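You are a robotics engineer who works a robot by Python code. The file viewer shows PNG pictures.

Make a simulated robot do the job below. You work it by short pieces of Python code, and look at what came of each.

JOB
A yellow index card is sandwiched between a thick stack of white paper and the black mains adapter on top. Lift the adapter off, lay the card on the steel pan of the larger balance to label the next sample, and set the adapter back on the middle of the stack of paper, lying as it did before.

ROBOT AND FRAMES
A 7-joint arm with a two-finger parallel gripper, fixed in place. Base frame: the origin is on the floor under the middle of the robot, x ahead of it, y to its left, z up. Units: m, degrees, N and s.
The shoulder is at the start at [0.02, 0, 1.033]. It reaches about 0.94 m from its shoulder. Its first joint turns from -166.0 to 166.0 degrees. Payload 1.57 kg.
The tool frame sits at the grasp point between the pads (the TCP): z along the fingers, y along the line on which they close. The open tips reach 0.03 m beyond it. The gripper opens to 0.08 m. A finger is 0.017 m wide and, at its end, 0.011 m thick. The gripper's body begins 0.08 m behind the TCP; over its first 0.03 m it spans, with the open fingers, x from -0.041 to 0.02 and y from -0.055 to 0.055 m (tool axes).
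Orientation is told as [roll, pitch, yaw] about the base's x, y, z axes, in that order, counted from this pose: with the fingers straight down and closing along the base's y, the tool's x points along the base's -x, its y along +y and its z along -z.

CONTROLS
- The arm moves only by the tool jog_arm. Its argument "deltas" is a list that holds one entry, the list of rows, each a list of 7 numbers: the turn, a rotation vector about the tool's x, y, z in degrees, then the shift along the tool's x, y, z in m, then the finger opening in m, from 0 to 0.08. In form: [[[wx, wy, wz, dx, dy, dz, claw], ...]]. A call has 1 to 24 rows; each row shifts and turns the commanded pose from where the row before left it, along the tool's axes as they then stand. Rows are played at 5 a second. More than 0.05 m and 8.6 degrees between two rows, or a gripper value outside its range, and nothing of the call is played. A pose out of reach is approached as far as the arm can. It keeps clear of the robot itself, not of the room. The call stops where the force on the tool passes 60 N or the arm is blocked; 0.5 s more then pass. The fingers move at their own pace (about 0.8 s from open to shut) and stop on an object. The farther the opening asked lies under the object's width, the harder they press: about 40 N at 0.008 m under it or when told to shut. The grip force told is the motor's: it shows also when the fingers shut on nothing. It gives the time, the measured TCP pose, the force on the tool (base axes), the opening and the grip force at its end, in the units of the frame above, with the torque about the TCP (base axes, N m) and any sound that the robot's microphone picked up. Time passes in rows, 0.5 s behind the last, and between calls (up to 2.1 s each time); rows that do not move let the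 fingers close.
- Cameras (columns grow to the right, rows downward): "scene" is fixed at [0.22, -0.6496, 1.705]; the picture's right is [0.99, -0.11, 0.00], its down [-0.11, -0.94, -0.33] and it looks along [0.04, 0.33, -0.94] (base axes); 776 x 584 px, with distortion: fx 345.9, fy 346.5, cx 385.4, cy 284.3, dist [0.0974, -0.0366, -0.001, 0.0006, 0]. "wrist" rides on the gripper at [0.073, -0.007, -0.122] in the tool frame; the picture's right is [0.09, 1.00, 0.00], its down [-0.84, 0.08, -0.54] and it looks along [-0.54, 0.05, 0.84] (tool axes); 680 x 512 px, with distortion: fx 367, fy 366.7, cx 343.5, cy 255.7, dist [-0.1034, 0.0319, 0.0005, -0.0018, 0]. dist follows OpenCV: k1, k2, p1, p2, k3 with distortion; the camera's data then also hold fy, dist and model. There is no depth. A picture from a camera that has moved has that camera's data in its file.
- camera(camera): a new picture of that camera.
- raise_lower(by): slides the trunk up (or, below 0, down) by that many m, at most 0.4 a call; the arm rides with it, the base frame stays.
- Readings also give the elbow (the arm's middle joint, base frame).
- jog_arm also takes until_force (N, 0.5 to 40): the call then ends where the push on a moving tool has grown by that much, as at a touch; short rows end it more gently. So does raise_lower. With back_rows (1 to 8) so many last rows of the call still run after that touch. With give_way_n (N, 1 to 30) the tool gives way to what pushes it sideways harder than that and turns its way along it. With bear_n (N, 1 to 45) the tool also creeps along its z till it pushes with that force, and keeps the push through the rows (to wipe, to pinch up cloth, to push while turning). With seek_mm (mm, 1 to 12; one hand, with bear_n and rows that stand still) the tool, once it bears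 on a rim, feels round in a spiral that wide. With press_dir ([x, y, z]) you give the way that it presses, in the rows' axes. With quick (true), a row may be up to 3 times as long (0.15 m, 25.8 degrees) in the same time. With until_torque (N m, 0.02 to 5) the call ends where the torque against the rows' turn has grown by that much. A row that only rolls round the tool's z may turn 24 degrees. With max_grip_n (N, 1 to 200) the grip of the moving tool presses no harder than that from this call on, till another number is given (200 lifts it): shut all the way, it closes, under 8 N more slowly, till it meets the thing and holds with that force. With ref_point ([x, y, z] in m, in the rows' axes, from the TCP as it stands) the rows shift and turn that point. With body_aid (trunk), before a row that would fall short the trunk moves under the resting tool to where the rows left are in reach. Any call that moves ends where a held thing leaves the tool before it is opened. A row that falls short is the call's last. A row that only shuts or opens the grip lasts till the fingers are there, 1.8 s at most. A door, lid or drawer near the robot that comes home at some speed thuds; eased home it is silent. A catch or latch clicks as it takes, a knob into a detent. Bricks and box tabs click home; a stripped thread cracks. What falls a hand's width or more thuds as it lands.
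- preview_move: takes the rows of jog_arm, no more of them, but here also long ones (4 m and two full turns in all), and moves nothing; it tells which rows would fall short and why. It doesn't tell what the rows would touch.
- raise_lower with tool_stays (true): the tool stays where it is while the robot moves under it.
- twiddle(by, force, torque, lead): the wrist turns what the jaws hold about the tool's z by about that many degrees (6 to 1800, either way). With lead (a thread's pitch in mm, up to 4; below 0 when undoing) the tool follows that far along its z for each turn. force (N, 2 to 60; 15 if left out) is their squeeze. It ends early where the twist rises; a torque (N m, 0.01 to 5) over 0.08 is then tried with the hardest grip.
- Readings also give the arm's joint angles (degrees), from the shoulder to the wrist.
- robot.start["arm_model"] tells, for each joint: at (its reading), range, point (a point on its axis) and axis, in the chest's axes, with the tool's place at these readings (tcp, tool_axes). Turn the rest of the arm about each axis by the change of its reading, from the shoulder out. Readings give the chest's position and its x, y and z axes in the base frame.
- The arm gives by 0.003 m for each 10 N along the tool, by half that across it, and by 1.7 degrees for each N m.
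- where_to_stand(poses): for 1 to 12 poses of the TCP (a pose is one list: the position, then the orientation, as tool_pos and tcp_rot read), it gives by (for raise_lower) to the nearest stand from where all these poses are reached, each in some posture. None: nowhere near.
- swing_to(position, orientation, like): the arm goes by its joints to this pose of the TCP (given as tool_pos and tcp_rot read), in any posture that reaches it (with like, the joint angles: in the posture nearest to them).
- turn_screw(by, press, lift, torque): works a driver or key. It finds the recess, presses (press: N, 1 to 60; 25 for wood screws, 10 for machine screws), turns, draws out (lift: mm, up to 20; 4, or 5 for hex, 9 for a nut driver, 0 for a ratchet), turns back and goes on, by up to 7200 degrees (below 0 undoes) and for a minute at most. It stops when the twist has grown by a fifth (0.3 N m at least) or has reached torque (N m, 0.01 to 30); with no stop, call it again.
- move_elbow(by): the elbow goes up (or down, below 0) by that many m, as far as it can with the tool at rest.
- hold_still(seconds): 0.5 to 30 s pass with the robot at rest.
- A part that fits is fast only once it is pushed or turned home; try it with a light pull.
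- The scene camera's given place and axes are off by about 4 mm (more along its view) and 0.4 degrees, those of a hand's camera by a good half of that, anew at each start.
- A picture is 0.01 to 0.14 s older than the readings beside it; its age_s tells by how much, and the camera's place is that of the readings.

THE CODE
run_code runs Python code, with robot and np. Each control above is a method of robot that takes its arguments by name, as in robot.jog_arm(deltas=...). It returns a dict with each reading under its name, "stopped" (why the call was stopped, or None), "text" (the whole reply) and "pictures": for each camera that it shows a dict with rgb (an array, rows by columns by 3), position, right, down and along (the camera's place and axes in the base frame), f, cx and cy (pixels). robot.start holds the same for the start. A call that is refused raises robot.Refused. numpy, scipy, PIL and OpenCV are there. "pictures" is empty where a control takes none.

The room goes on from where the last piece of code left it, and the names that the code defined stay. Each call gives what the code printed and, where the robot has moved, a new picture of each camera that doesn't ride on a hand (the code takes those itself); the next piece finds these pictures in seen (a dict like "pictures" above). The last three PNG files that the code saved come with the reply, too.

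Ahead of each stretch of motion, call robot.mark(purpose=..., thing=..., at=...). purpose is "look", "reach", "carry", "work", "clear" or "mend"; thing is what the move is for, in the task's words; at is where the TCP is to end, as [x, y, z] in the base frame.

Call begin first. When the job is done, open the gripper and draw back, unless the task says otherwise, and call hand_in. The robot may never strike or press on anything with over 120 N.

Request:
begin()

```text
The code runs in /workdir/runs/start0.
t: 0.0
tool_pos: [-0.006, -0.4116, 1.2323]
tcp_rot: [0.0, 0.0, 0.1]
ft_force: [-0.7, 0.5, 0.8]
moment: [0.04, -0.01, 0.03]
width: 0.08
grasp_force: 0.0
joint angles: [91.3, 5.0, -2.6, 79.7, 0.2, 95.3, -93.9]
elbow: [0.0192, -0.0674, 1.3876]
trunk travel left (down, up): [-0.048, 0.067]
chest position: [-0.0006, -0.0002, 1.0334]
chest axes: [[1.0, 0.0, 0.0], [0.0, 1.0, 0.0], [0.0, 0.0, 1.0]]
at 0 s; pictures: scene
```

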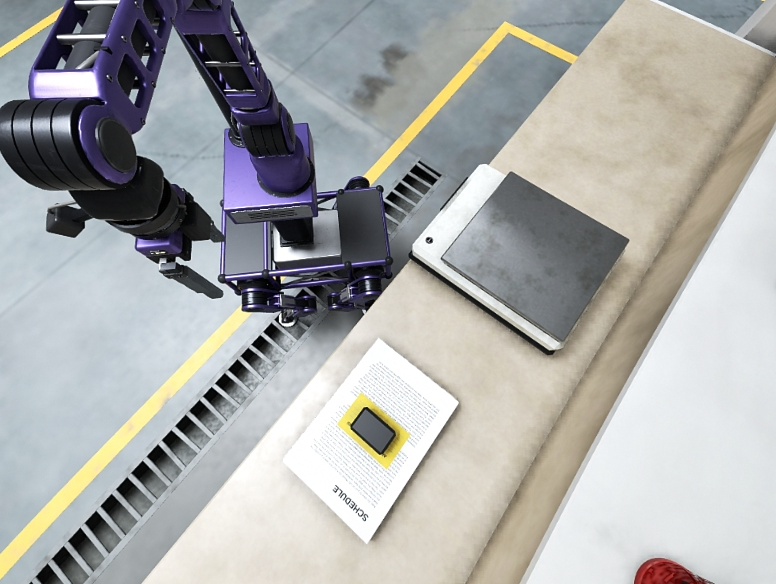

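```python
from PIL import Image
import cv2
s=robot.start
for k,v in s.items():
    if k not in('pictures',): print(k,v)
p=s['pictures']['scene']
print({k:v for k,v in p.items() if k!='rgb'})
def save(rgb,name,box=None,sc=1):
    im=Image.fromarray(np.asarray(rgb).astype(np.uint8))
    if box: im=im.crop(box)
    im=im.resize((int(im.width*sc),int(im.height*sc)),Image.BICUBIC); im.save(name)
save(p['rgb'],'a.png',(270,320,480,560),5)
save(p['rgb'],'b.png',(390,140,650,380),4)
r=robot.camera(camera='wrist')
w=r['pictures']['wrist']; print({k:v for k,v in w.items() if k!='rgb'})
save(w['rgb'],'c.png')
```

```text
stopped None
text t: 0.0
tool_pos: [-0.006, -0.4116, 1.2323]
tcp_rot: [0.0, 0.0, 0.1]
ft_force: [-0.7, 0.5, 0.8]
moment: [0.04, -0.01, 0.03]
width: 0.08
grasp_force: 0.0
joint angles: [91.3, 5.0, -2.6, 79.7, 0.2, 95.3, -93.9]
elbow: [0.0192, -0.0674, 1.3876]
trunk travel left (down, up): [-0.048, 0.067]
chest position: [-0.0006, -0.0002, 1.0334]
chest axes: [[1.0, 0.0, 0.0], [0.0, 1.0, 0.0], [0.0, 0.0, 1.0]]
t 0.0
tool_pos [-0.006, -0.4116, 1.2323]
tcp_rot [0.0, 0.0, 0.1]
ft_force [-0.7, 0.5, 0.8]
moment [0.04, -0.01, 0.03]
width 0.08
grasp_force 0.0
joint angles [91.3, 5.0, -2.6, 79.7, 0.2, 95.3, -93.9]
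elbow [0.0192, -0.0674, 1.3876]
trunk travel left (down, up) [-0.048, 0.067]
chest position [-0.0006, -0.0002, 1.0334]
chest axes [[1.0, 0.0, 0.0], [0.0, 1.0, 0.0], [0.0, 0.0, 1.0]]
arm_model {'at': [91.28, 5.01, -2.64, 79.7, 0.23, 95.28, -93.89], 'range': [[-164.0, 164.0], [-84.0, 118.0], [-147.0, 147.0], [2.0, 147.0], [-164.0, 164.0], [-115.0, 115.0], [-172.0, 172.0]], 'point': [[0.02, 0.0, -0.15], [0.02, 0.0, 0.0], [0.0198, -0.0094, 0.1076], [0.0168, -0.0672, 0.3555], [0.0097, -0.1752, 0.4017], [-0.0064, -0.4116, 0.4236], [-0.0064, -0.4116, 0.3536]], 'axis': [[0.0, 0.0, -1.0], [0.9998, -0.0223, 0.0], [-0.0019, -0.0874, 0.9962], [0.9977, -0.0681, -0.004], [-0.0675, -0.9935, 0.0922], [0.9977, -0.0678, 0.0], [0.0, -0.0001, -1.0]], 'slides': [False, False, False, False, False, False, False], 'tcp': [-0.0064, -0.4117, 0.1986], 'tool_axes': [[-1.0, 0.0, 0.0], [0.0, 1.0, -0.0001], [0.0, -0.0001, -1.0]]}
{'position': array([ 0.22  , -0.6496,  1.705 ]), 'right': array([ 0.9934, -0.1145,  0.    ]), 'down': array([-0.1081, -0.938 , -0.3293]), 'along': array([ 0.0377,  0.3272, -0.9442]), 'f': 345.9, 'cx': 385.4, 'cy': 284.3, 'fy': 346.5, 'dist': array([ 0.0974, -0.0366, -0.001 ,  0.0006,  0.    ]), 'model': 'radial', 'age_s': 0.048}
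{'position': array([-0.079 , -0.4199,  1.3545]), 'right': array([-0.0906,  0.9959,  0.0015]), 'down': array([0.8367, 0.0753, 0.5424]), 'along': array([ 0.5401,  0.0504, -0.8401]), 'f': 367.0, 'cx': 343.5, 'cy': 255.7, 'fy': 366.7, 'dist': array([-0.1034,  0.0319,  0.0005, -0.0018,  0.    ]), 'model': 'radial', 'age_s': 0.033}
at 0 s; pictures: a.png, b.png, c.png
```

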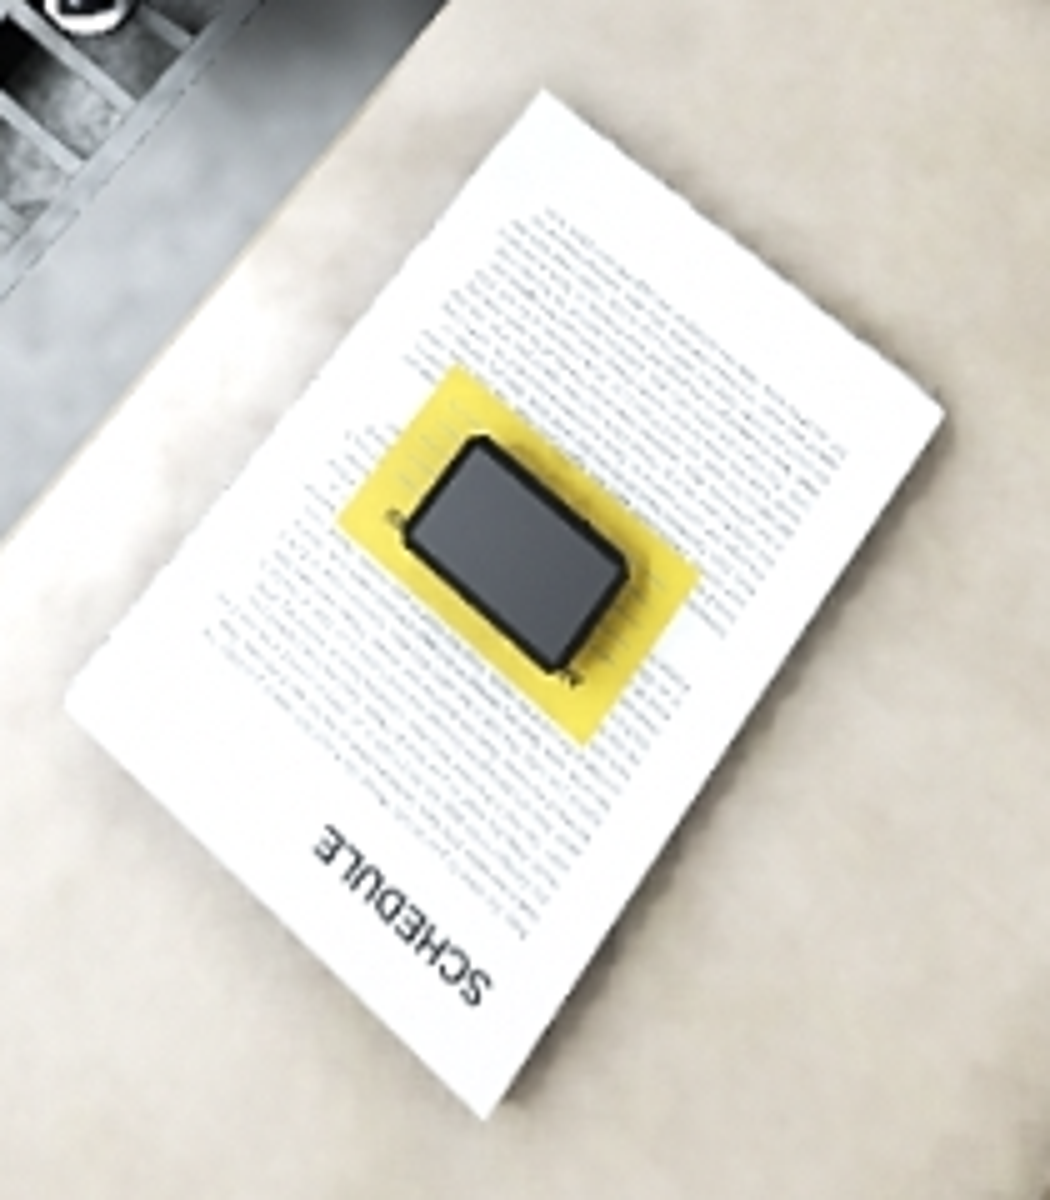

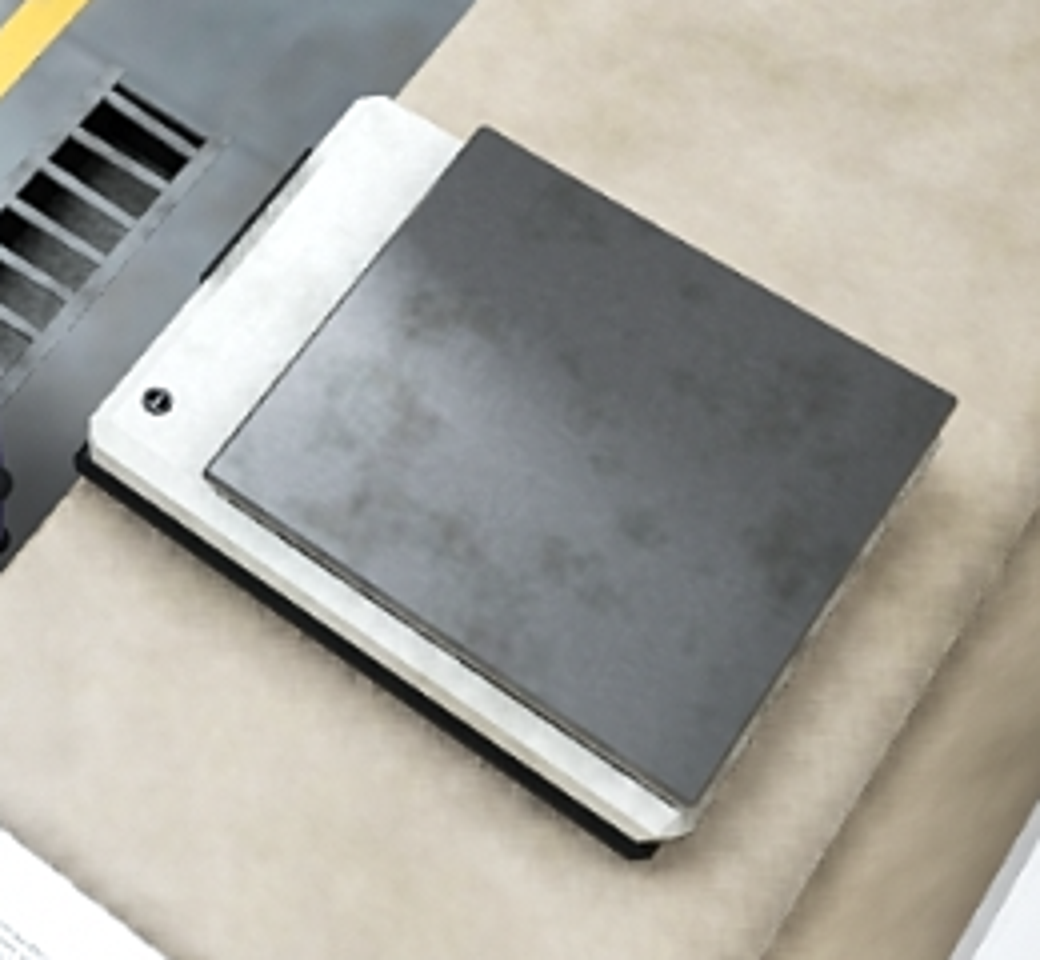

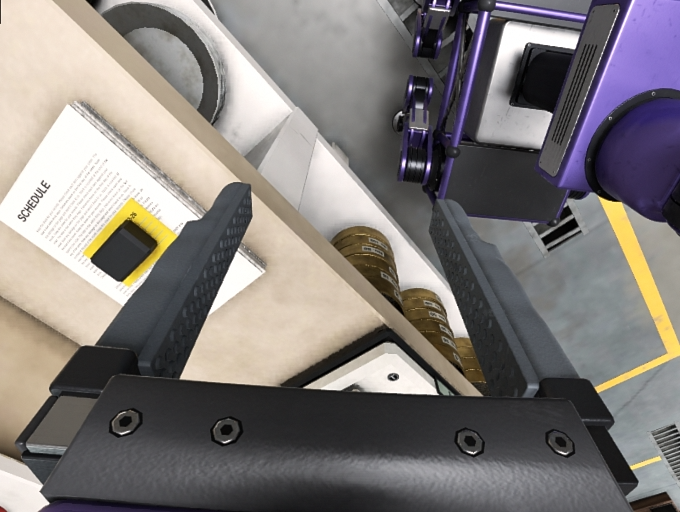

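```python
S0=p; W0=w
save(w['rgb'],'a.png',(0,80,280,340),4)
save(w['rgb'],'b.png',(70,180,190,300),8)
save(w['rgb'],'c.png',(270,300,490,410),5)
def ray(c,uv):
    K=np.array([[c['f'],0,c['cx']],[0,c['fy'],c['cy']],[0,0,1.]])
    n=cv2.undistortPointsIter(np.array([[uv]],float),K,np.array(c['dist'],float),None,None,(3,100,1e-9))[0,0]
    d=n[0]*np.array(c['right'])+n[1]*np.array(c['down'])+np.array(c['along'])
    return np.array(c['position'],float),d/np.linalg.norm(d)
def onz(c,uv,z):
    o,d=ray(c,uv); return o+d*(z-o[2])/d[2]
def proj(c,P):
    K=np.array([[c['f'],0,c['cx']],[0,c['fy'],c['cy']],[0,0,1.]])
    R=np.array([c['right'],c['down'],c['along']]); q=(np.atleast_2d(P)-c['position'])@R.T
    return cv2.projectPoints(q,np.zeros(3),np.zeros(3),K,np.array(c['dist'],float))[0][:,0]
def tri(obs):
    A=np.zeros((3,3));b=np.zeros(3);rs=[ray(c,uv) for c,uv in obs]
    for o,d in rs:
        M=np.eye(3)-np.outer(d,d);A+=M;b+=M@o
    P=np.linalg.solve(A,b)
    return P,[round(float(np.linalg.norm(np.cross(P-o,d))),4) for o,d in rs]
np.set_printoptions(precision=4,suppress=True)
```

```text
at 0 s; pictures: a.png, b.png, c.png
```

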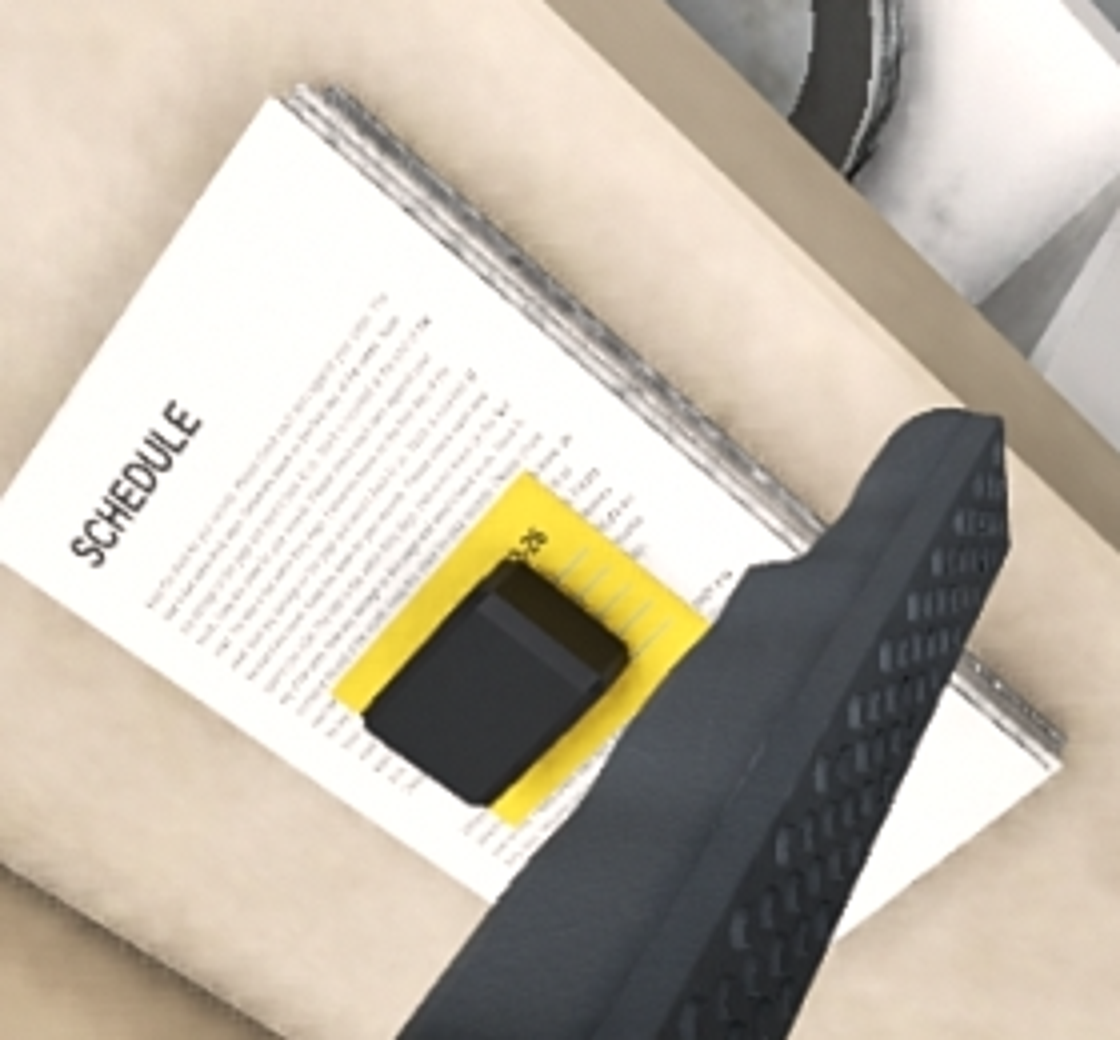

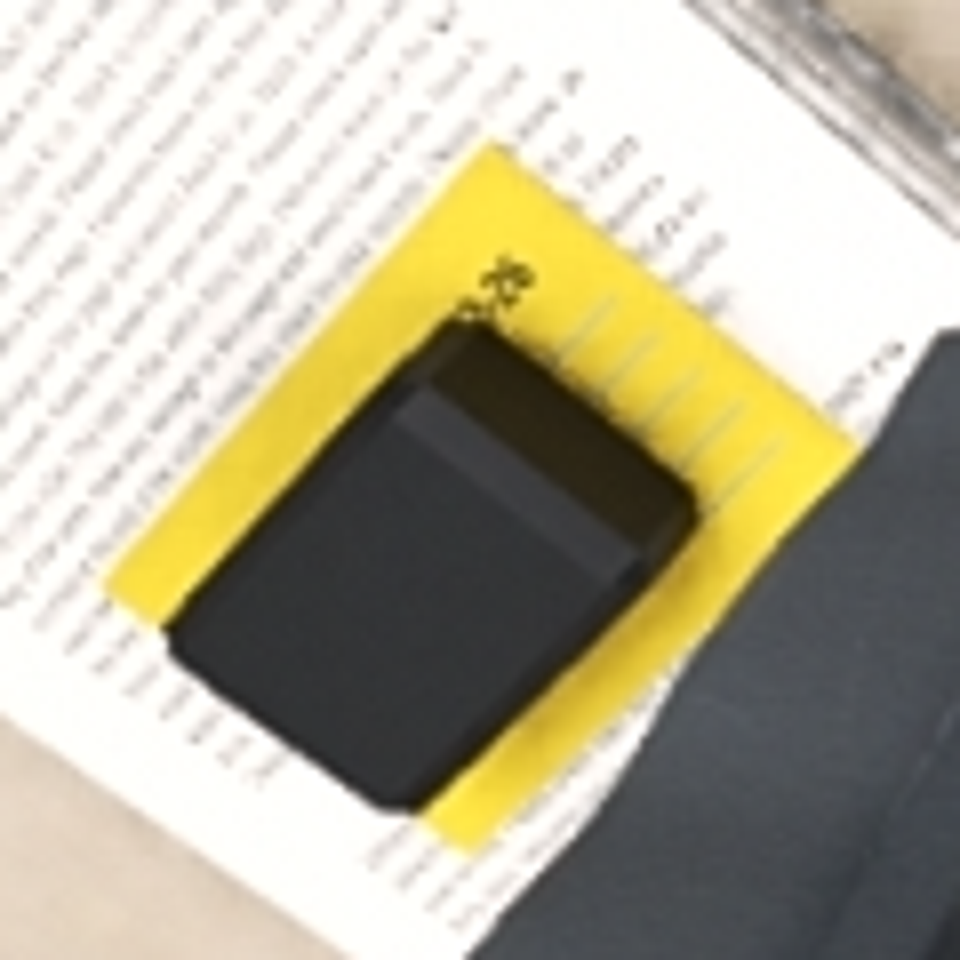

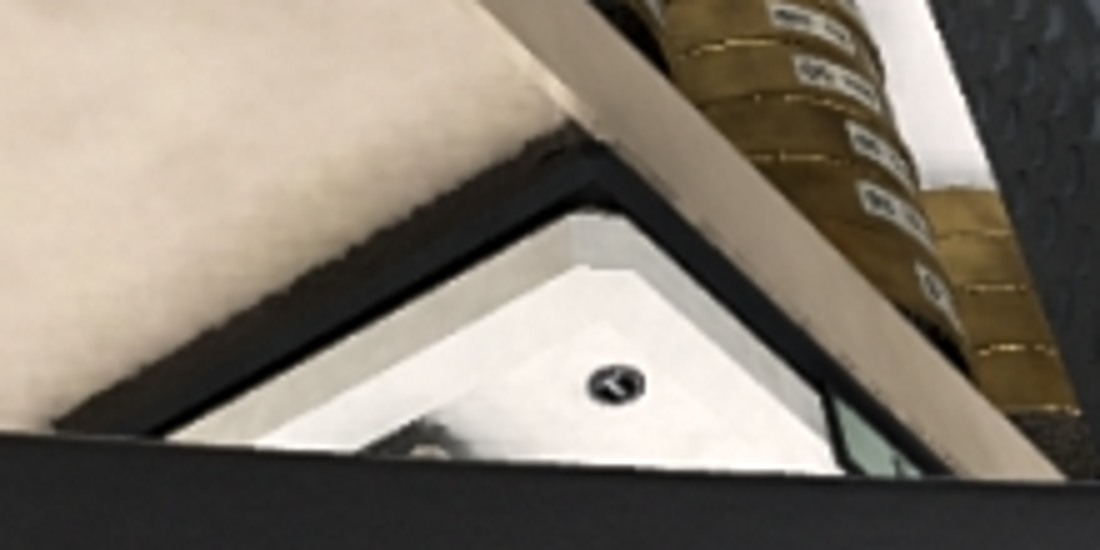

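```python
def uv(X,Y,box,sc): return (box[0]+X/sc-0.5,box[1]+Y/sc-0.5)
sa=lambda X,Y:uv(X,Y,(270,320),5); sb=lambda X,Y:uv(X,Y,(390,140),4)
wa=lambda X,Y:uv(X,Y,(0,80),4); wb=lambda X,Y:uv(X,Y,(70,180),8); wc=lambda X,Y:uv(X,Y,(270,300),5)
for n,a,b in [('stack near-left',sa(63,705),wa(270,97)),('stack top',sa(545,88),wa(1062,765)),
 ('card1',sa(336,520),wb(490,140)),('card2',sa(586,747),wb(100,588)),('card3',sa(702,572),wb(468,857)),
 ('button',sb(157,402),wc(615,384)),
 ('ad1',sa(412,536),wb(392,420)),('ad2',sa(481,447),wb(606,584)),('ad3',sa(618,571),wb(385,808)),('ad4',sa(552,660),wb(172,655))]:
    print(n,*tri([(S0,a),(W0,b)]))
```

```text
stack near-left [ 0.0119 -0.7199  0.942 ] [0.0025, 0.0025]
stack top [ 0.2222 -0.5034  0.9379] [0.0023, 0.0023]
card1 [ 0.1204 -0.6679  0.9442] [0.0023, 0.0023]
card2 [ 0.2114 -0.7583  0.9437] [0.0026, 0.0026]
card3 [ 0.2641 -0.7036  0.945 ] [0.0022, 0.0022]
button [ 0.3584 -0.3075  0.9959] [0.002, 0.002]
ad1 [ 0.1535 -0.6758  0.9749] [0.0028, 0.0028]
ad2 [ 0.1822 -0.648   0.9735] [0.0021, 0.0021]
ad3 [ 0.2309 -0.6971  0.973 ] [0.0029, 0.0029]
ad4 [ 0.2022 -0.7245  0.9742] [0.0023, 0.0023]
at 0 s; pictures: none, as the robot has not moved
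```

```python
zt=0.944
st=[onz(S0,sa(*q),zt) for q in [(63,705),(545,88),(946,412),(485,1121)]]
for i in range(4): 
    d=st[(i+1)%4]-st[i]; print(st[i],np.linalg.norm(d),np.degrees(np.arctan2(d[1],d[0])))
print('mid',np.mean(st,0))
cd=[onz(S0,sa(*q),zt) for q in [(336,520),(457,362),(702,572),(586,747)]]
for i in range(4): 
    d=cd[(i+1)%4]-cd[i]; print(cd[i],np.linalg.norm(d),np.degrees(np.arctan2(d[1],d[0])))
print('mid',np.mean(cd,0))
# bench edge
for z in (0.90,0.91,0.92,0.93):
    a=[onz(S0,q,z) for q in [(143,583),sa(0,548),sa(450,0),sb(0,570),sb(476,0),(622,0)]]
    b=[onz(W0,q,z) for q in [wa(545,0),wa(965,402),wc(478,0)]]
    u=a[-1]-a[0];u/=np.linalg.norm(u);n=np.array([u[1],-u[0],0])
    print(z,np.degrees(np.arctan2(u[1],u[0])),[round(x@n,4) for x in a],[round(x@n,4) for x in b])
    print('  stack bottom',onz(W0,wa(335,85),z),onz(W0,wa(1066,738),z), 'top',onz(W0,wa(270,97),zt),onz(W0,wa(1062,765),zt))
for z in (1.0,1.01,1.02):
    pn=[onz(S0,sb(*q),z) for q in [(203,474),(484,123),(959,400),(692,806)]]
    print(z,pn,[np.linalg.norm(pn[i]-pn[i-1]) for i in range(4)],np.mean(pn,0), onz(W0,wc(425,418),z))
save(S0['rgb'],'a.png',None,2)
```

```text
[ 0.0104 -0.7213  0.944 ] 0.30078229263447076 45.531403131889554
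[ 0.2211 -0.5066  0.944 ] 0.2125222852094846 -45.20508145688803
[ 0.3709 -0.6574  0.944 ] 0.2995009110356346 -134.67856341010813
[ 0.1603 -0.8704  0.944 ] 0.21141213837194822 135.13888666989087
mid [ 0.1907 -0.6889  0.944 ]
[ 0.1187 -0.6696  0.944 ] 0.07598286945558884 45.071689295873455
[ 0.1724 -0.6158  0.944 ] 0.12721669569149147 -44.753300803417254
[ 0.2627 -0.7054  0.944 ] 0.07622630481664122 -134.12275024203342
[ 0.2097 -0.7601  0.944 ] 0.1282878754118298 135.1398796021782
mid [ 0.1909 -0.6878  0.944 ]
0.9 45.47646893841593 [np.float64(0.4453), np.float64(0.4455), np.float64(0.4455), np.float64(0.444), np.float64(0.4479), np.float64(0.4453)] [np.float64(0.4533), np.float64(0.4535), np.float64(0.4549)]
  stack bottom [ 0.0184 -0.7265  0.9   ] [ 0.2384 -0.5071  0.9   ] top [ 0.0132 -0.7165  0.944 ] [ 0.2191 -0.5003  0.944 ]
0.91 45.47646893841593 [np.float64(0.4474), np.float64(0.4476), np.float64(0.4476), np.float64(0.446), np.float64(0.4499), np.float64(0.4474)] [np.float64(0.4486), np.float64(0.4488), np.float64(0.4502)]
  stack bottom [ 0.0162 -0.7198  0.91  ] [ 0.2314 -0.5052  0.91  ] top [ 0.0132 -0.7165  0.944 ] [ 0.2191 -0.5003  0.944 ]
0.92 45.47646893841592 [np.float64(0.4495), np.float64(0.4496), np.float64(0.4497), np.float64(0.4481), np.float64(0.452), np.float64(0.4495)] [np.float64(0.4439), np.float64(0.444), np.float64(0.4454)]
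  stack bottom [ 0.0141 -0.713   0.92  ] [ 0.2244 -0.5033  0.92  ] top [ 0.0132 -0.7165  0.944 ] [ 0.2191 -0.5003  0.944 ]
0.93 45.47646893841593 [np.float64(0.4516), np.float64(0.4517), np.float64(0.4517), np.float64(0.4502), np.float64(0.454), np.float64(0.4516)] [np.float64(0.4391), np.float64(0.4393), np.float64(0.4406)]
  stack bottom [ 0.012  -0.7063  0.93  ] [ 0.2174 -0.5014  0.93  ] top [ 0.0132 -0.7165  0.944 ] [ 0.2191 -0.5003  0.944 ]
1.0 [array([ 0.3756, -0.3582,  1.    ]), array([ 0.5767, -0.1544,  1.    ]), array([ 0.7856, -0.3641,  1.    ]), array([ 0.5855, -0.5648,  1.    ])] [np.float64(0.2945593405454992), np.float64(0.2863112209134599), np.float64(0.29599732854066296), np.float64(0.28347126669500233)] [ 0.5809 -0.3604  1.    ] [ 0.375  -0.3613  1.    ]
1.01 [array([ 0.3734, -0.3623,  1.01  ]), array([ 0.5717, -0.1614,  1.01  ]), array([ 0.7776, -0.3682,  1.01  ]), array([ 0.5803, -0.566 ,  1.01  ])] [np.float64(0.29038119387109496), np.float64(0.28225006884376536), np.float64(0.2917987848734196), np.float64(0.27945039766386753)] [ 0.5757 -0.3645  1.01  ] [ 0.3622 -0.363   1.01  ]
1.02 [array([ 0.3712, -0.3664,  1.02  ]), array([ 0.5666, -0.1685,  1.02  ]), array([ 0.7696, -0.3722,  1.02  ]), array([ 0.5751, -0.5672,  1.02  ])] [np.float64(0.2862030471966907), np.float64(0.278188916774071), np.float64(0.2876002412061761), np.float64(0.2754295286327327)] [ 0.5706 -0.3686  1.02  ] [ 0.3494 -0.3646  1.02  ]
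at 0 s; pictures: a.png
```

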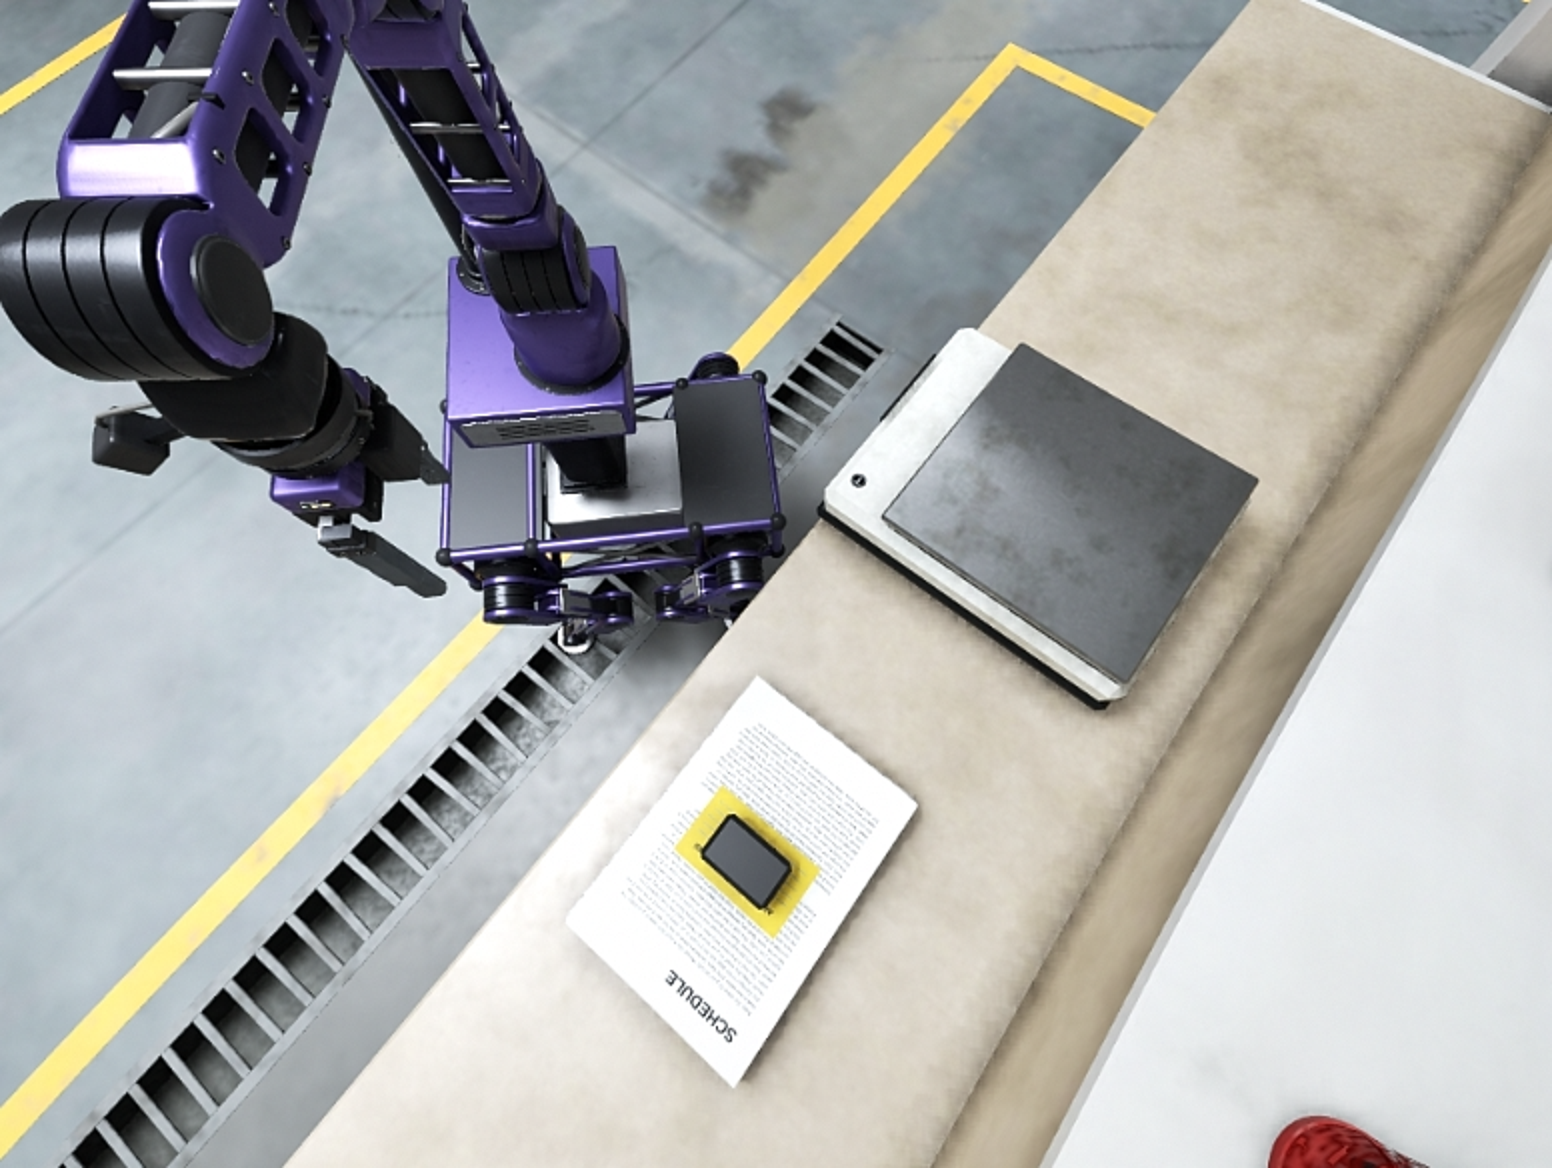

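```python
from scipy.spatial.transform import Rotation as Rot, Slerp
a=np.radians(45.3); U=np.array([np.cos(a),np.sin(a),0]); N=np.array([np.sin(a),-np.cos(a),0]); Z=np.array([0,0,1.])
def B(P): P=np.array(P); return np.array([P@U,P@N,P[2]])
def Wd(u,n,z): return u*U+n*N+z*Z
for q in st+cd: print(B(q))
print('pan',[B(onz(S0,sb(*q),1.003)) for q in [(203,474),(484,123),(959,400),(692,806)]])
print('bal base',[B(onz(S0,sb(*q),0.92)) for q in [(75,470),(635,860)]])
print('riser foot',[B(onz(S0,q,0.915)) for q in [(466,583),(580,380),(650,265),(770,75)]])
for z in (1.0,1.05,1.1,1.15,1.2,1.3):
    print(z,[B(onz(S0,q,z)) for q in [(521,583),(628,380),(775,120)]],[B(onz(S0,q,z)) for q in [(527,583),(636,380),(775,137)]])
for q in [(412,536),(481,447),(618,571),(552,660)]: print('ad',B(onz(S0,sa(*q),0.974)))
save(S0['rgb'],'a.png',(0,80,260,320),4)
save(W0['rgb'],'b.png',(0,160,680,512),2)
save(S0['rgb'],'c.png',(560,0,776,200),4)
```

```text
[-0.5054  0.5147  0.944 ]
[-0.2046  0.5135  0.944 ]
[-0.2064  0.726   0.944 ]
[-0.5059  0.7262  0.944 ]
[-0.3925  0.5554  0.944 ]
[-0.3165  0.5557  0.944 ]
[-0.3166  0.6829  0.944 ]
[-0.3928  0.6837  0.944 ]
pan [array([0.0083, 0.5193, 1.003 ]), array([0.2933, 0.519 , 1.003 ]), array([0.2913, 0.8137, 1.003 ]), array([0.009 , 0.8126, 1.003 ])]
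bal base [array([-0.0007,  0.4446,  0.92  ]), array([0.0009, 0.8267, 0.92  ])]
riser foot [array([-0.4465,  0.9059,  0.915 ]), array([-0.0036,  0.9056,  0.915 ]), array([0.3332, 0.9053, 0.915 ]), array([1.0699, 0.9118, 0.915 ])]
1.0 [array([-0.3765,  0.9422,  1.    ]), array([0.0192, 0.9421, 1.    ]), array([0.7878, 0.9384, 1.    ])] [array([-0.3706,  0.9496,  1.    ]), array([0.0283, 0.9533, 1.    ]), array([0.738 , 0.9557, 1.    ])]
1.05 [array([-0.3716,  0.9189,  1.05  ]), array([-0.0039,  0.9188,  1.05  ]), array([0.7101, 0.9154, 1.05  ])] [array([-0.3661,  0.9257,  1.05  ]), array([0.0046, 0.9292, 1.05  ]), array([0.6639, 0.9314, 1.05  ])]
1.1 [array([-0.3667,  0.8956,  1.1   ]), array([-0.0271,  0.8955,  1.1   ]), array([0.6325, 0.8923, 1.1   ])] [array([-0.3615,  0.9019,  1.1   ]), array([-0.0192,  0.9051,  1.1   ]), array([0.5898, 0.9072, 1.1   ])]
1.15 [array([-0.3617,  0.8722,  1.15  ]), array([-0.0502,  0.8722,  1.15  ]), array([0.5548, 0.8693, 1.15  ])] [array([-0.357,  0.878,  1.15 ]), array([-0.043,  0.881,  1.15 ]), array([0.5157, 0.8829, 1.15  ])]
1.2 [array([-0.3568,  0.8489,  1.2   ]), array([-0.0733,  0.8488,  1.2   ]), array([0.4772, 0.8462, 1.2   ])] [array([-0.3525,  0.8542,  1.2   ]), array([-0.0668,  0.8569,  1.2   ]), array([0.4416, 0.8586, 1.2   ])]
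1.3 [array([-0.3469,  0.8023,  1.3   ]), array([-0.1196,  0.8022,  1.3   ]), array([0.3219, 0.8001, 1.3   ])] [array([-0.3435,  0.8065,  1.3   ]), array([-0.1144,  0.8086,  1.3   ]), array([0.2933, 0.81  , 1.3   ])]
ad [-0.3754  0.5846  0.974 ]
ad [-0.3345  0.5855  0.974 ]
ad [-0.3359  0.6547  0.974 ]
ad [-0.3751  0.6535  0.974 ]
at 0 s; pictures: a.png, b.png, c.png
```

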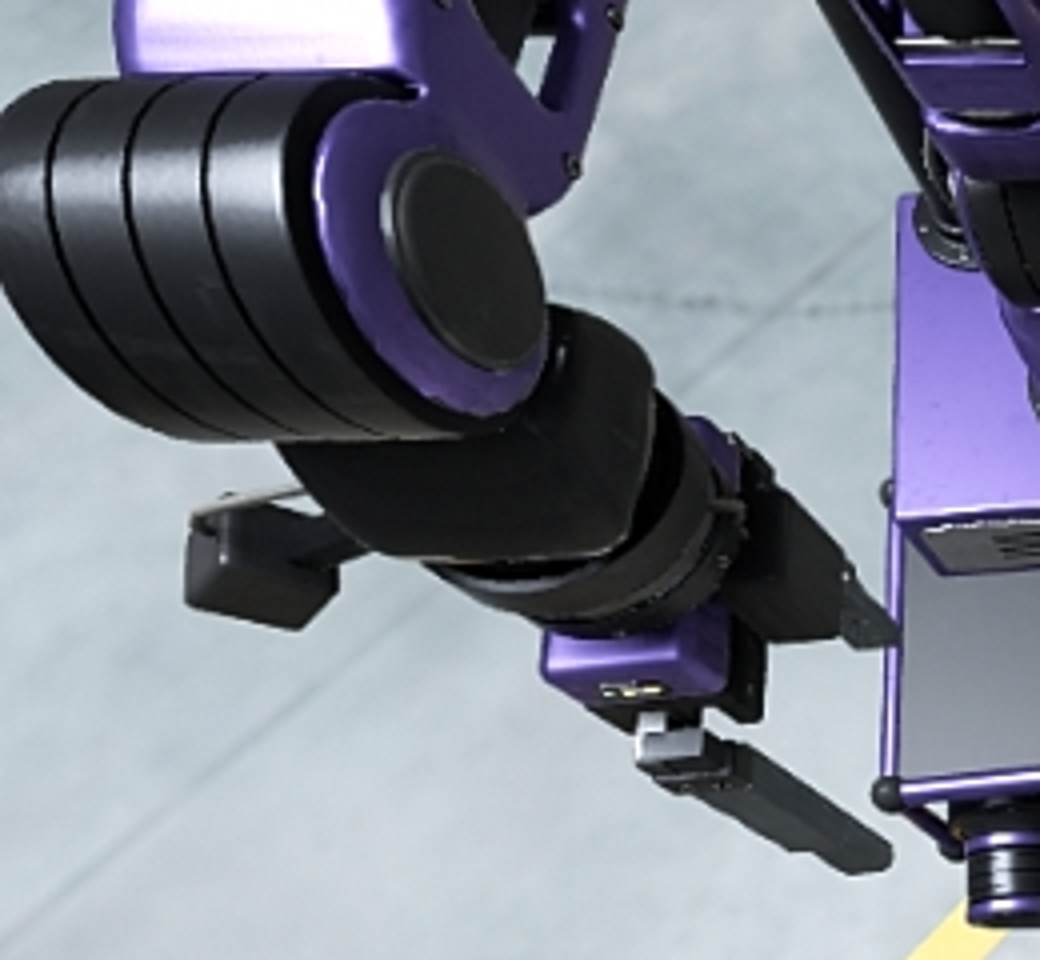

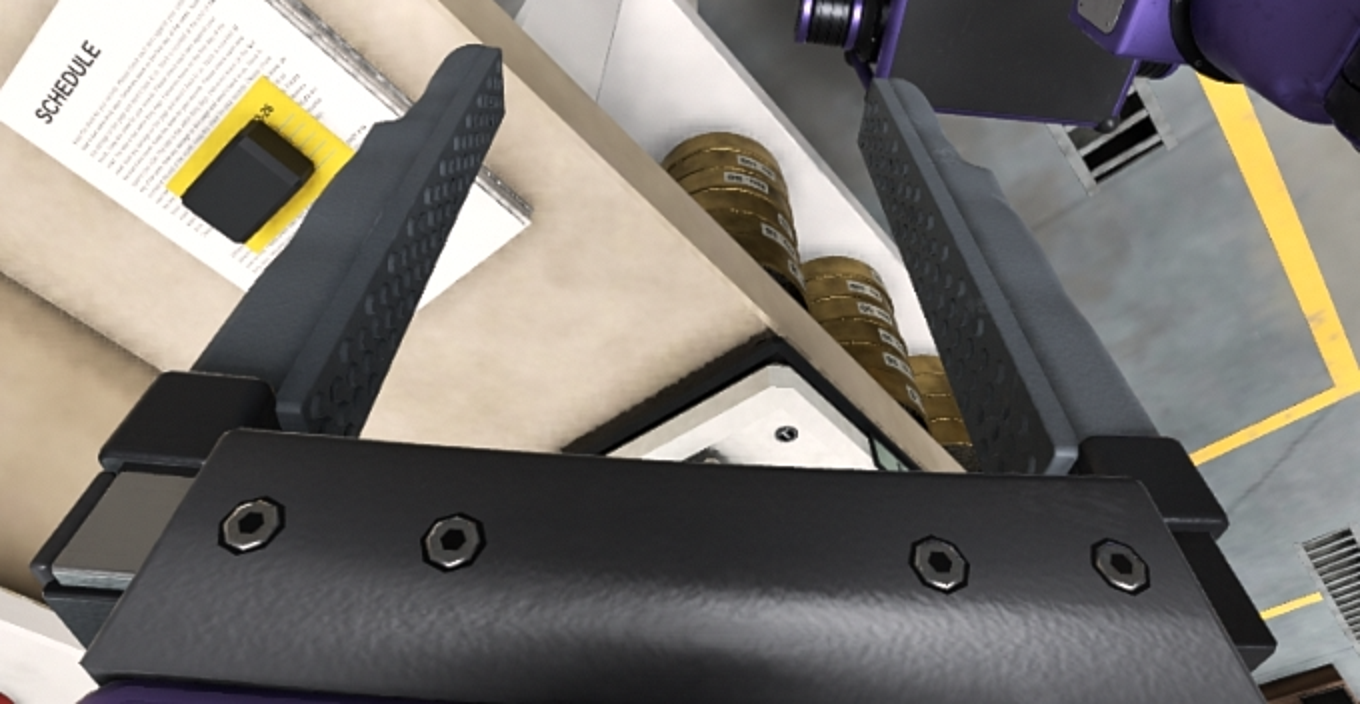

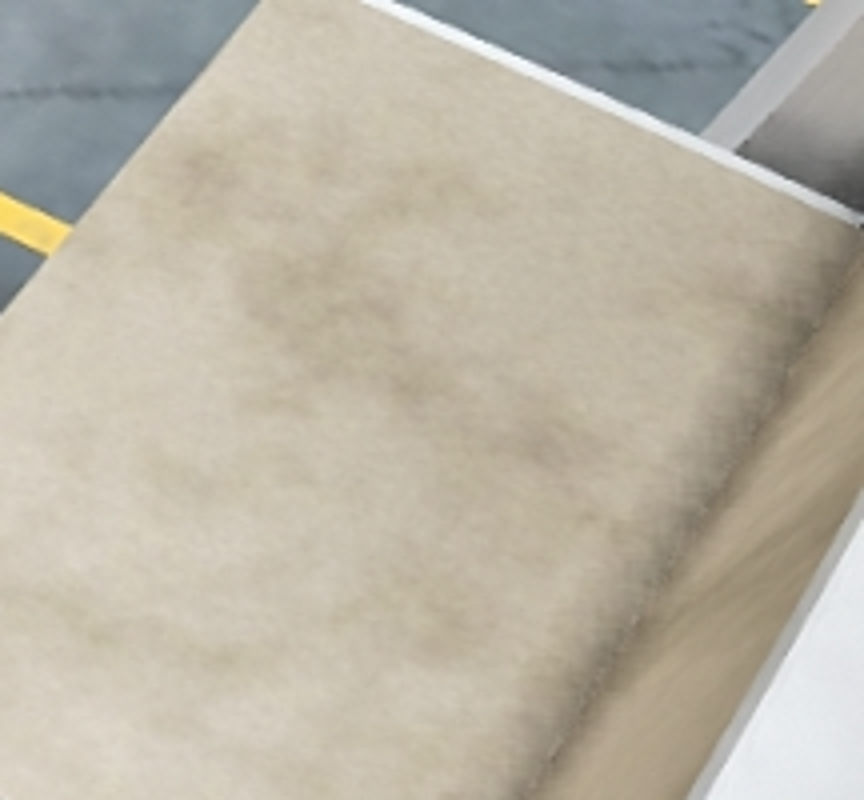

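```python
R0=np.diag([-1.,1,-1])
def Rof(rpy): return Rot.from_euler('xyz',rpy,degrees=True).as_matrix()@R0
def rpy(R): return Rot.from_matrix(R@R0.T).as_euler('xyz',degrees=True)
def Rxz(x,z): return np.column_stack([x,np.cross(z,x),z])
Rdown=Rxz(-N,-Z)
def Rside(th,sg=1):
    t=np.radians(th); return Rxz(sg*U,np.cos(t)*N-np.sin(t)*Z)
last=robot.start
def cur(): return np.array(last['tool_pos'],float),Rof(last['tcp_rot'])
def rows_from(poses,start=None):
    P,R=start or cur(); out=[]
    for Q,S,g in poses:
        out.append([*map(float,Rot.from_matrix(R.T@S).as_rotvec(degrees=True)),*map(float,R.T@(Q-P)),float(g)]); P,R=Q,S
    return out
def bez(pts,t):
    pts=[np.array(q,float) for q in pts]
    while len(pts)>1: pts=[(1-t)*a+t*b for a,b in zip(pts,pts[1:])]
    return pts[0]
def ease(t,k=0.25):
    v=1/(1-k)
    return v*t*t/(2*k) if t<k else (1-v*(1-t)**2/(2*k) if t>1-k else v*(t-k/2))
def curve(ctrl,R1,g,n,start=None,rot=(0,1),g0=None,gr=(0,1)):
    P,R=start or cur(); sl=Slerp([0,1],Rot.from_matrix([R,R1])); out=[]
    for i in range(1,n+1):
        s=ease(i/n); f=lambda r:float(np.clip((s-r[0])/(r[1]-r[0]),0,1))
        out.append((bez([P]+list(ctrl),s),sl(f(rot)).as_matrix(),g if g0 is None else g0+(g-g0)*f(gr)))
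    return out
def stats(rows):
    a=np.array(rows); print('rows',len(a),'max turn',np.linalg.norm(a[:,:3],axis=1).max().round(2),'max step',np.linalg.norm(a[:,3:6],axis=1).max().round(4))
def play(poses,start=None,**k):
    global last
    rows=rows_from(poses,start); stats(rows)
    last=robot.jog_arm(deltas=[rows],**k); print(last['text']); print('stopped',last['stopped'],'bench frame',B(last['tool_pos'])); return last
def wrist(): return robot.camera(camera='wrist')['pictures']['wrist']
def scene(): return robot.camera(camera='scene')['pictures']['scene']
def pose(P,R): return [*map(float,P),*map(float,rpy(R))]
AM=robot.start['arm_model']
def fk(q,chest=np.array(robot.start['chest position'])):
    T=np.eye(4); pts=[]
    for i in range(7):
        p0=np.array(AM['point'][i]); ax=np.array(AM['axis'][i]); ax=ax/np.linalg.norm(ax)
        pts.append(T[:3,:3]@p0+T[:3,3]+chest)
        Ri=Rot.from_rotvec(ax*np.radians(q[i]-AM['at'][i])).as_matrix(); Ti=np.eye(4); Ti[:3,:3]=Ri; Ti[:3,3]=p0-Ri@p0; T=T@Ti
    return T[:3,:3]@np.array(AM['tcp'])+T[:3,3]+chest, T[:3,:3]@np.array(AM['tool_axes']).T, pts
def ik(P,R,q):
    q=np.array(q,float)
    def e(q):
        a,b,_=fk(q); return np.r_[P-a,0.3*Rot.from_matrix(R@b.T).as_rotvec()]
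    for _ in range(15):
        e0=e(q)
        if np.linalg.norm(e0)<1e-5: break
        J=np.array([(e0-e(q+0.01*np.eye(7)[i]))/0.01 for i in range(7)]).T
        q=q+np.linalg.pinv(J)@e0
    return q
for sg in (1,-1):
    q=robot.start['joint angles']; stt=cur()
    for P,R in [(Wd(-0.355,0.62,0.98),Rdown),(Wd(-0.355,0.55,0.975),Rdown),(Wd(-0.355,0.42,0.96),Rside(5,sg)),(Wd(-0.355,0.47,0.944),Rside(0,sg)),(Wd(-0.3,0.47,1.08),Rside(10,sg)),(Wd(0.15,0.6,1.05),Rside(32,sg)),(Wd(-0.11,0.62,1.0),Rdown)]:
        for a,b,_ in curve([P],R,0,12,start=stt): q=ik(a,b,q)
        stt=(P,R); print(sg,B(P),q.round(0),'elbow',B(fk(q)[2][3]))
    print(robot.where_to_stand(poses=[pose(Wd(-0.355,0.62,1.06),Rdown),pose(Wd(-0.355,0.62,0.98),Rdown),pose(Wd(-0.355,0.47,0.944),Rside(0,sg)),pose(Wd(-0.355,0.42,0.95),Rside(5,sg)),pose(Wd(0.15,0.6,1.05),Rside(32,sg))])['text'])
print(robot.preview_move(deltas=[rows_from(curve([Wd(-0.355,0.60,1.15),Wd(-0.355,0.62,1.05)],Rdown,0.08,14)+[(Wd(-0.355,0.62,0.98),Rdown,0.08)])])['text'])
# finger outline in the tool frame
P,R=cur()
def ontool(c,q,ax,val,P,R):
    o,d=ray(c,q); o=R.T@(o-P); d=R.T@d; return o+d*(val-o[ax])/d[ax]
for q in [(1001,417),(1009,545),(960,650),(835,950)]: print('inner',ontool(W0,wa(*q),1,-0.04,P,R))
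for q in [(1001,417),(960,408),(915,415),(860,490),(805,560),(748,568),(710,625),(500,900)]: print('side',ontool(W0,wa(*q),0,0.006,P,R))
```

```text
1 [-0.355  0.62   0.98 ] [ -104. -1156. -1074.  1440.  1974.  -616.   329.] elbow [-0.167   0.3036  1.1534]
1 [-0.355  0.55   0.975] [ 1159.  1142.  1621. -1108.    -1.  2070.   506.] elbow [-0.1581  0.2604  1.2351]
1 [-0.355  0.42   0.96 ] [ 1220.  1141.  1664. -1177.    88.  2117.   476.] elbow [-0.2839 -0.0381  1.2327]
1 [-0.355  0.47   0.944] [ 1214.  1149.  1666. -1171.    92.  2117.   468.] elbow [-0.3143 -0.0083  1.1848]
1 [-0.3   0.47  1.08] [ 1216.  1120.  1673. -1180.    90.  2129.   494.] elbow [-0.2006 -0.0206  1.323 ]
1 [0.15 0.6  1.05] [ 1070.  1116.  1568. -1172.   232.  2169.   427.] elbow [0.1895 0.1024 1.3369]
1 [-0.11  0.62  1.  ] [ 1128.  1135.  1595. -1118.   200.  2249.   342.] elbow [0.0123 0.2924 1.2644]
by: None
-1 [-0.355  0.62   0.98 ] [ -104. -1156. -1074.  1440.  1974.  -616.   329.] elbow [-0.167   0.3036  1.1534]
-1 [-0.355  0.55   0.975] [ 1159.  1142.  1621. -1108.    -1.  2070.   506.] elbow [-0.1581  0.2604  1.2351]
-1 [-0.355  0.42   0.96 ] [ 1237.  1185.  1714. -1177.   -49.  2141.   394.] elbow [-0.2951 -0.1481  0.9363]
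-1 [-0.355  0.47   0.944] [ 1228.  1194.  1718. -1171.   -50.  2143.   387.] elbow [-0.2965 -0.0966  0.8832]
-1 [-0.3   0.47  1.08] [ 1228.  1151.  1710. -1180.   -38.  2152.   417.] elbow [-0.3081 -0.1018  1.152 ]
-1 [0.15 0.6  1.05] [ 1065.  1121.  1558. -1172.    71.  2146.   413.] elbow [0.2231 0.0979 1.3161]
-1 [-0.11  0.62  1.  ] [ 1118.  1146.  1548. -1118.    61.  2062.   511.] elbow [0.088  0.3311 1.1907]
by: None
would fall short: row 8, 9, 10, 11, 12, 13, 14, 15 (row 8: the arm is stretched; short by 0.018 m and 2.0 degrees; no clear posture reaches the last pose from here; it does with the tool turned by [-21.0, -21.0, 0.0] degrees about the base axes; with body_aid the robot looks for a place from which the rows are in reach)
inner [ 0.0161 -0.04    0.0137]
inner [ 0.0014 -0.04    0.0147]
inner [ 0.0015 -0.04   -0.0068]
inner [-0.0003 -0.04   -0.0454]
side [ 0.006  -0.0456  0.0377]
side [ 0.006  -0.0508  0.0395]
side [ 0.006  -0.0553  0.0365]
side [ 0.006  -0.0555  0.0157]
side [ 0.006  -0.056  -0.0001]
side [ 0.006  -0.0607 -0.0024]
side [ 0.006  -0.0602 -0.0131]
side [ 0.006  -0.0605 -0.0499]
at 0 s; pictures: scene
```

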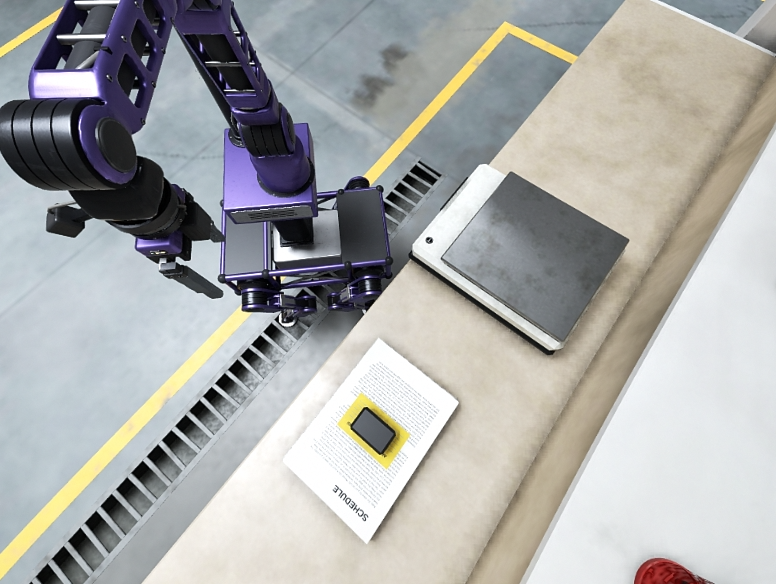

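```python
def Rlean(t):
    t=np.radians(t); z=np.sin(t)*N-np.cos(t)*Z; return Rxz(np.cross(U,z),z)
RA=Rlean(25)
for sg in (1,-1):
    q=robot.start['joint angles']; stt=cur()
    for P,R in [(Wd(-0.355,0.61,0.98),RA),(Wd(-0.11,0.61,0.95),RA),(Wd(-0.355,0.55,0.975),RA),(Wd(-0.355,0.42,0.96),Rside(5,sg)),(Wd(-0.355,0.47,0.944),Rside(0,sg)),(Wd(-0.3,0.47,1.08),Rside(10,sg)),(Wd(0.15,0.6,1.05),Rside(32,sg)),(Wd(-0.11,0.61,1.0),RA)]:
        for a,b,_ in curve([P],R,0,20,start=stt): q=ik(a,b,q)
        stt=(P,R); print(sg,B(P),q.round(0),'elbow',B(fk(q)[2][3]))
    seq=[(Wd(-0.355,0.58,1.06),RA),(Wd(-0.355,0.61,0.98),RA),(Wd(-0.11,0.61,0.95),RA),(Wd(-0.355,0.55,0.975),RA),(Wd(-0.355,0.42,0.96),Rside(5,sg)),(Wd(-0.355,0.47,0.944),Rside(0,sg)),(Wd(-0.3,0.47,1.08),Rside(10,sg)),(Wd(0.15,0.6,1.05),Rside(32,sg)),(Wd(-0.11,0.61,1.0),RA)]
    print(robot.where_to_stand(poses=[pose(*x) for x in seq])['text'])
    print(robot.preview_move(deltas=[rows_from([(a,b,0.05) for a,b in seq])])['text'])
save(W0['rgb'],'a.png',(170,170,270,290),8)
save(W0['rgb'],'b.png',(415,185,515,305),8)
```

```text
1 [-0.355  0.61   0.98 ] [ 80.  45.  -1.  64.  20.  52. -46.] elbow [-0.1496  0.2405  1.2635]
1 [-0.11  0.61  0.95] [ 55.  30.  -4.  96.  15.  31. -25.] elbow [-0.0283  0.2201  1.3278]
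1 [-0.355  0.55   0.975] [ 84.  37.  -0.  79.  22.  46. -53.] elbow [-0.143   0.2016  1.3002]
1 [-0.355  0.42   0.96 ] [132.  42.  27. 121. 106.  61. -76.] elbow [-0.2504  0.0435  1.2791]
1 [-0.355  0.47   0.944] [127.  50.  29. 115. 111.  62. -82.] elbow [-0.2784  0.0702  1.2396]
1 [-0.3   0.47  1.08] [129.  21.  36. 123. 111.  49. -59.] elbow [-0.1382  0.0493  1.3599]
1 [0.15 0.6  1.05] [  52.   17.   31.  116.  249.   25. -153.] elbow [0.0136 0.1526 1.3676]
1 [-0.11  0.61  1.  ] [ 105.   48.   74.   92.  301.   53. -334.] elbow [-0.2081  0.1825  1.2644]
by: 0.0
every row is in reach
-1 [-0.355  0.61   0.98 ] [ 80.  45.  -1.  64.  20.  52. -46.] elbow [-0.1496  0.2405  1.2635]
-1 [-0.11  0.61  0.95] [ 55.  30.  -4.  96.  15.  31. -25.] elbow [-0.0283  0.2201  1.3278]
-1 [-0.355  0.55   0.975] [ 84.  37.  -0.  79.  22.  46. -53.] elbow [-0.143   0.2016  1.3002]
-1 [-0.355  0.42   0.96 ] [ 168.   93.   83.  121.  -26.    2. -160.] elbow [-0.3074 -0.1515  1.0096]
-1 [-0.355  0.47   0.944] [ 160.  102.   84.  115.  -30.    0. -164.] elbow [-0.3184 -0.1048  0.952 ]
-1 [-0.3   0.47  1.08] [ 161.   65.   90.  123.  -10.   -6. -148.] elbow [-0.2959 -0.0973  1.1845]
-1 [0.15 0.6  1.05] [  74.   25.   59.  116.   69.  -36. -161.] elbow [-0.0446  0.1786  1.3503]
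-1 [-0.11  0.61  1.  ] [ 101.   42.   63.   92.  133.  -47. -160.] elbow [-0.1763  0.1809  1.2923]
by: 0.0
every row is in reach
at 0 s; pictures: scene, a.png, b.png
```

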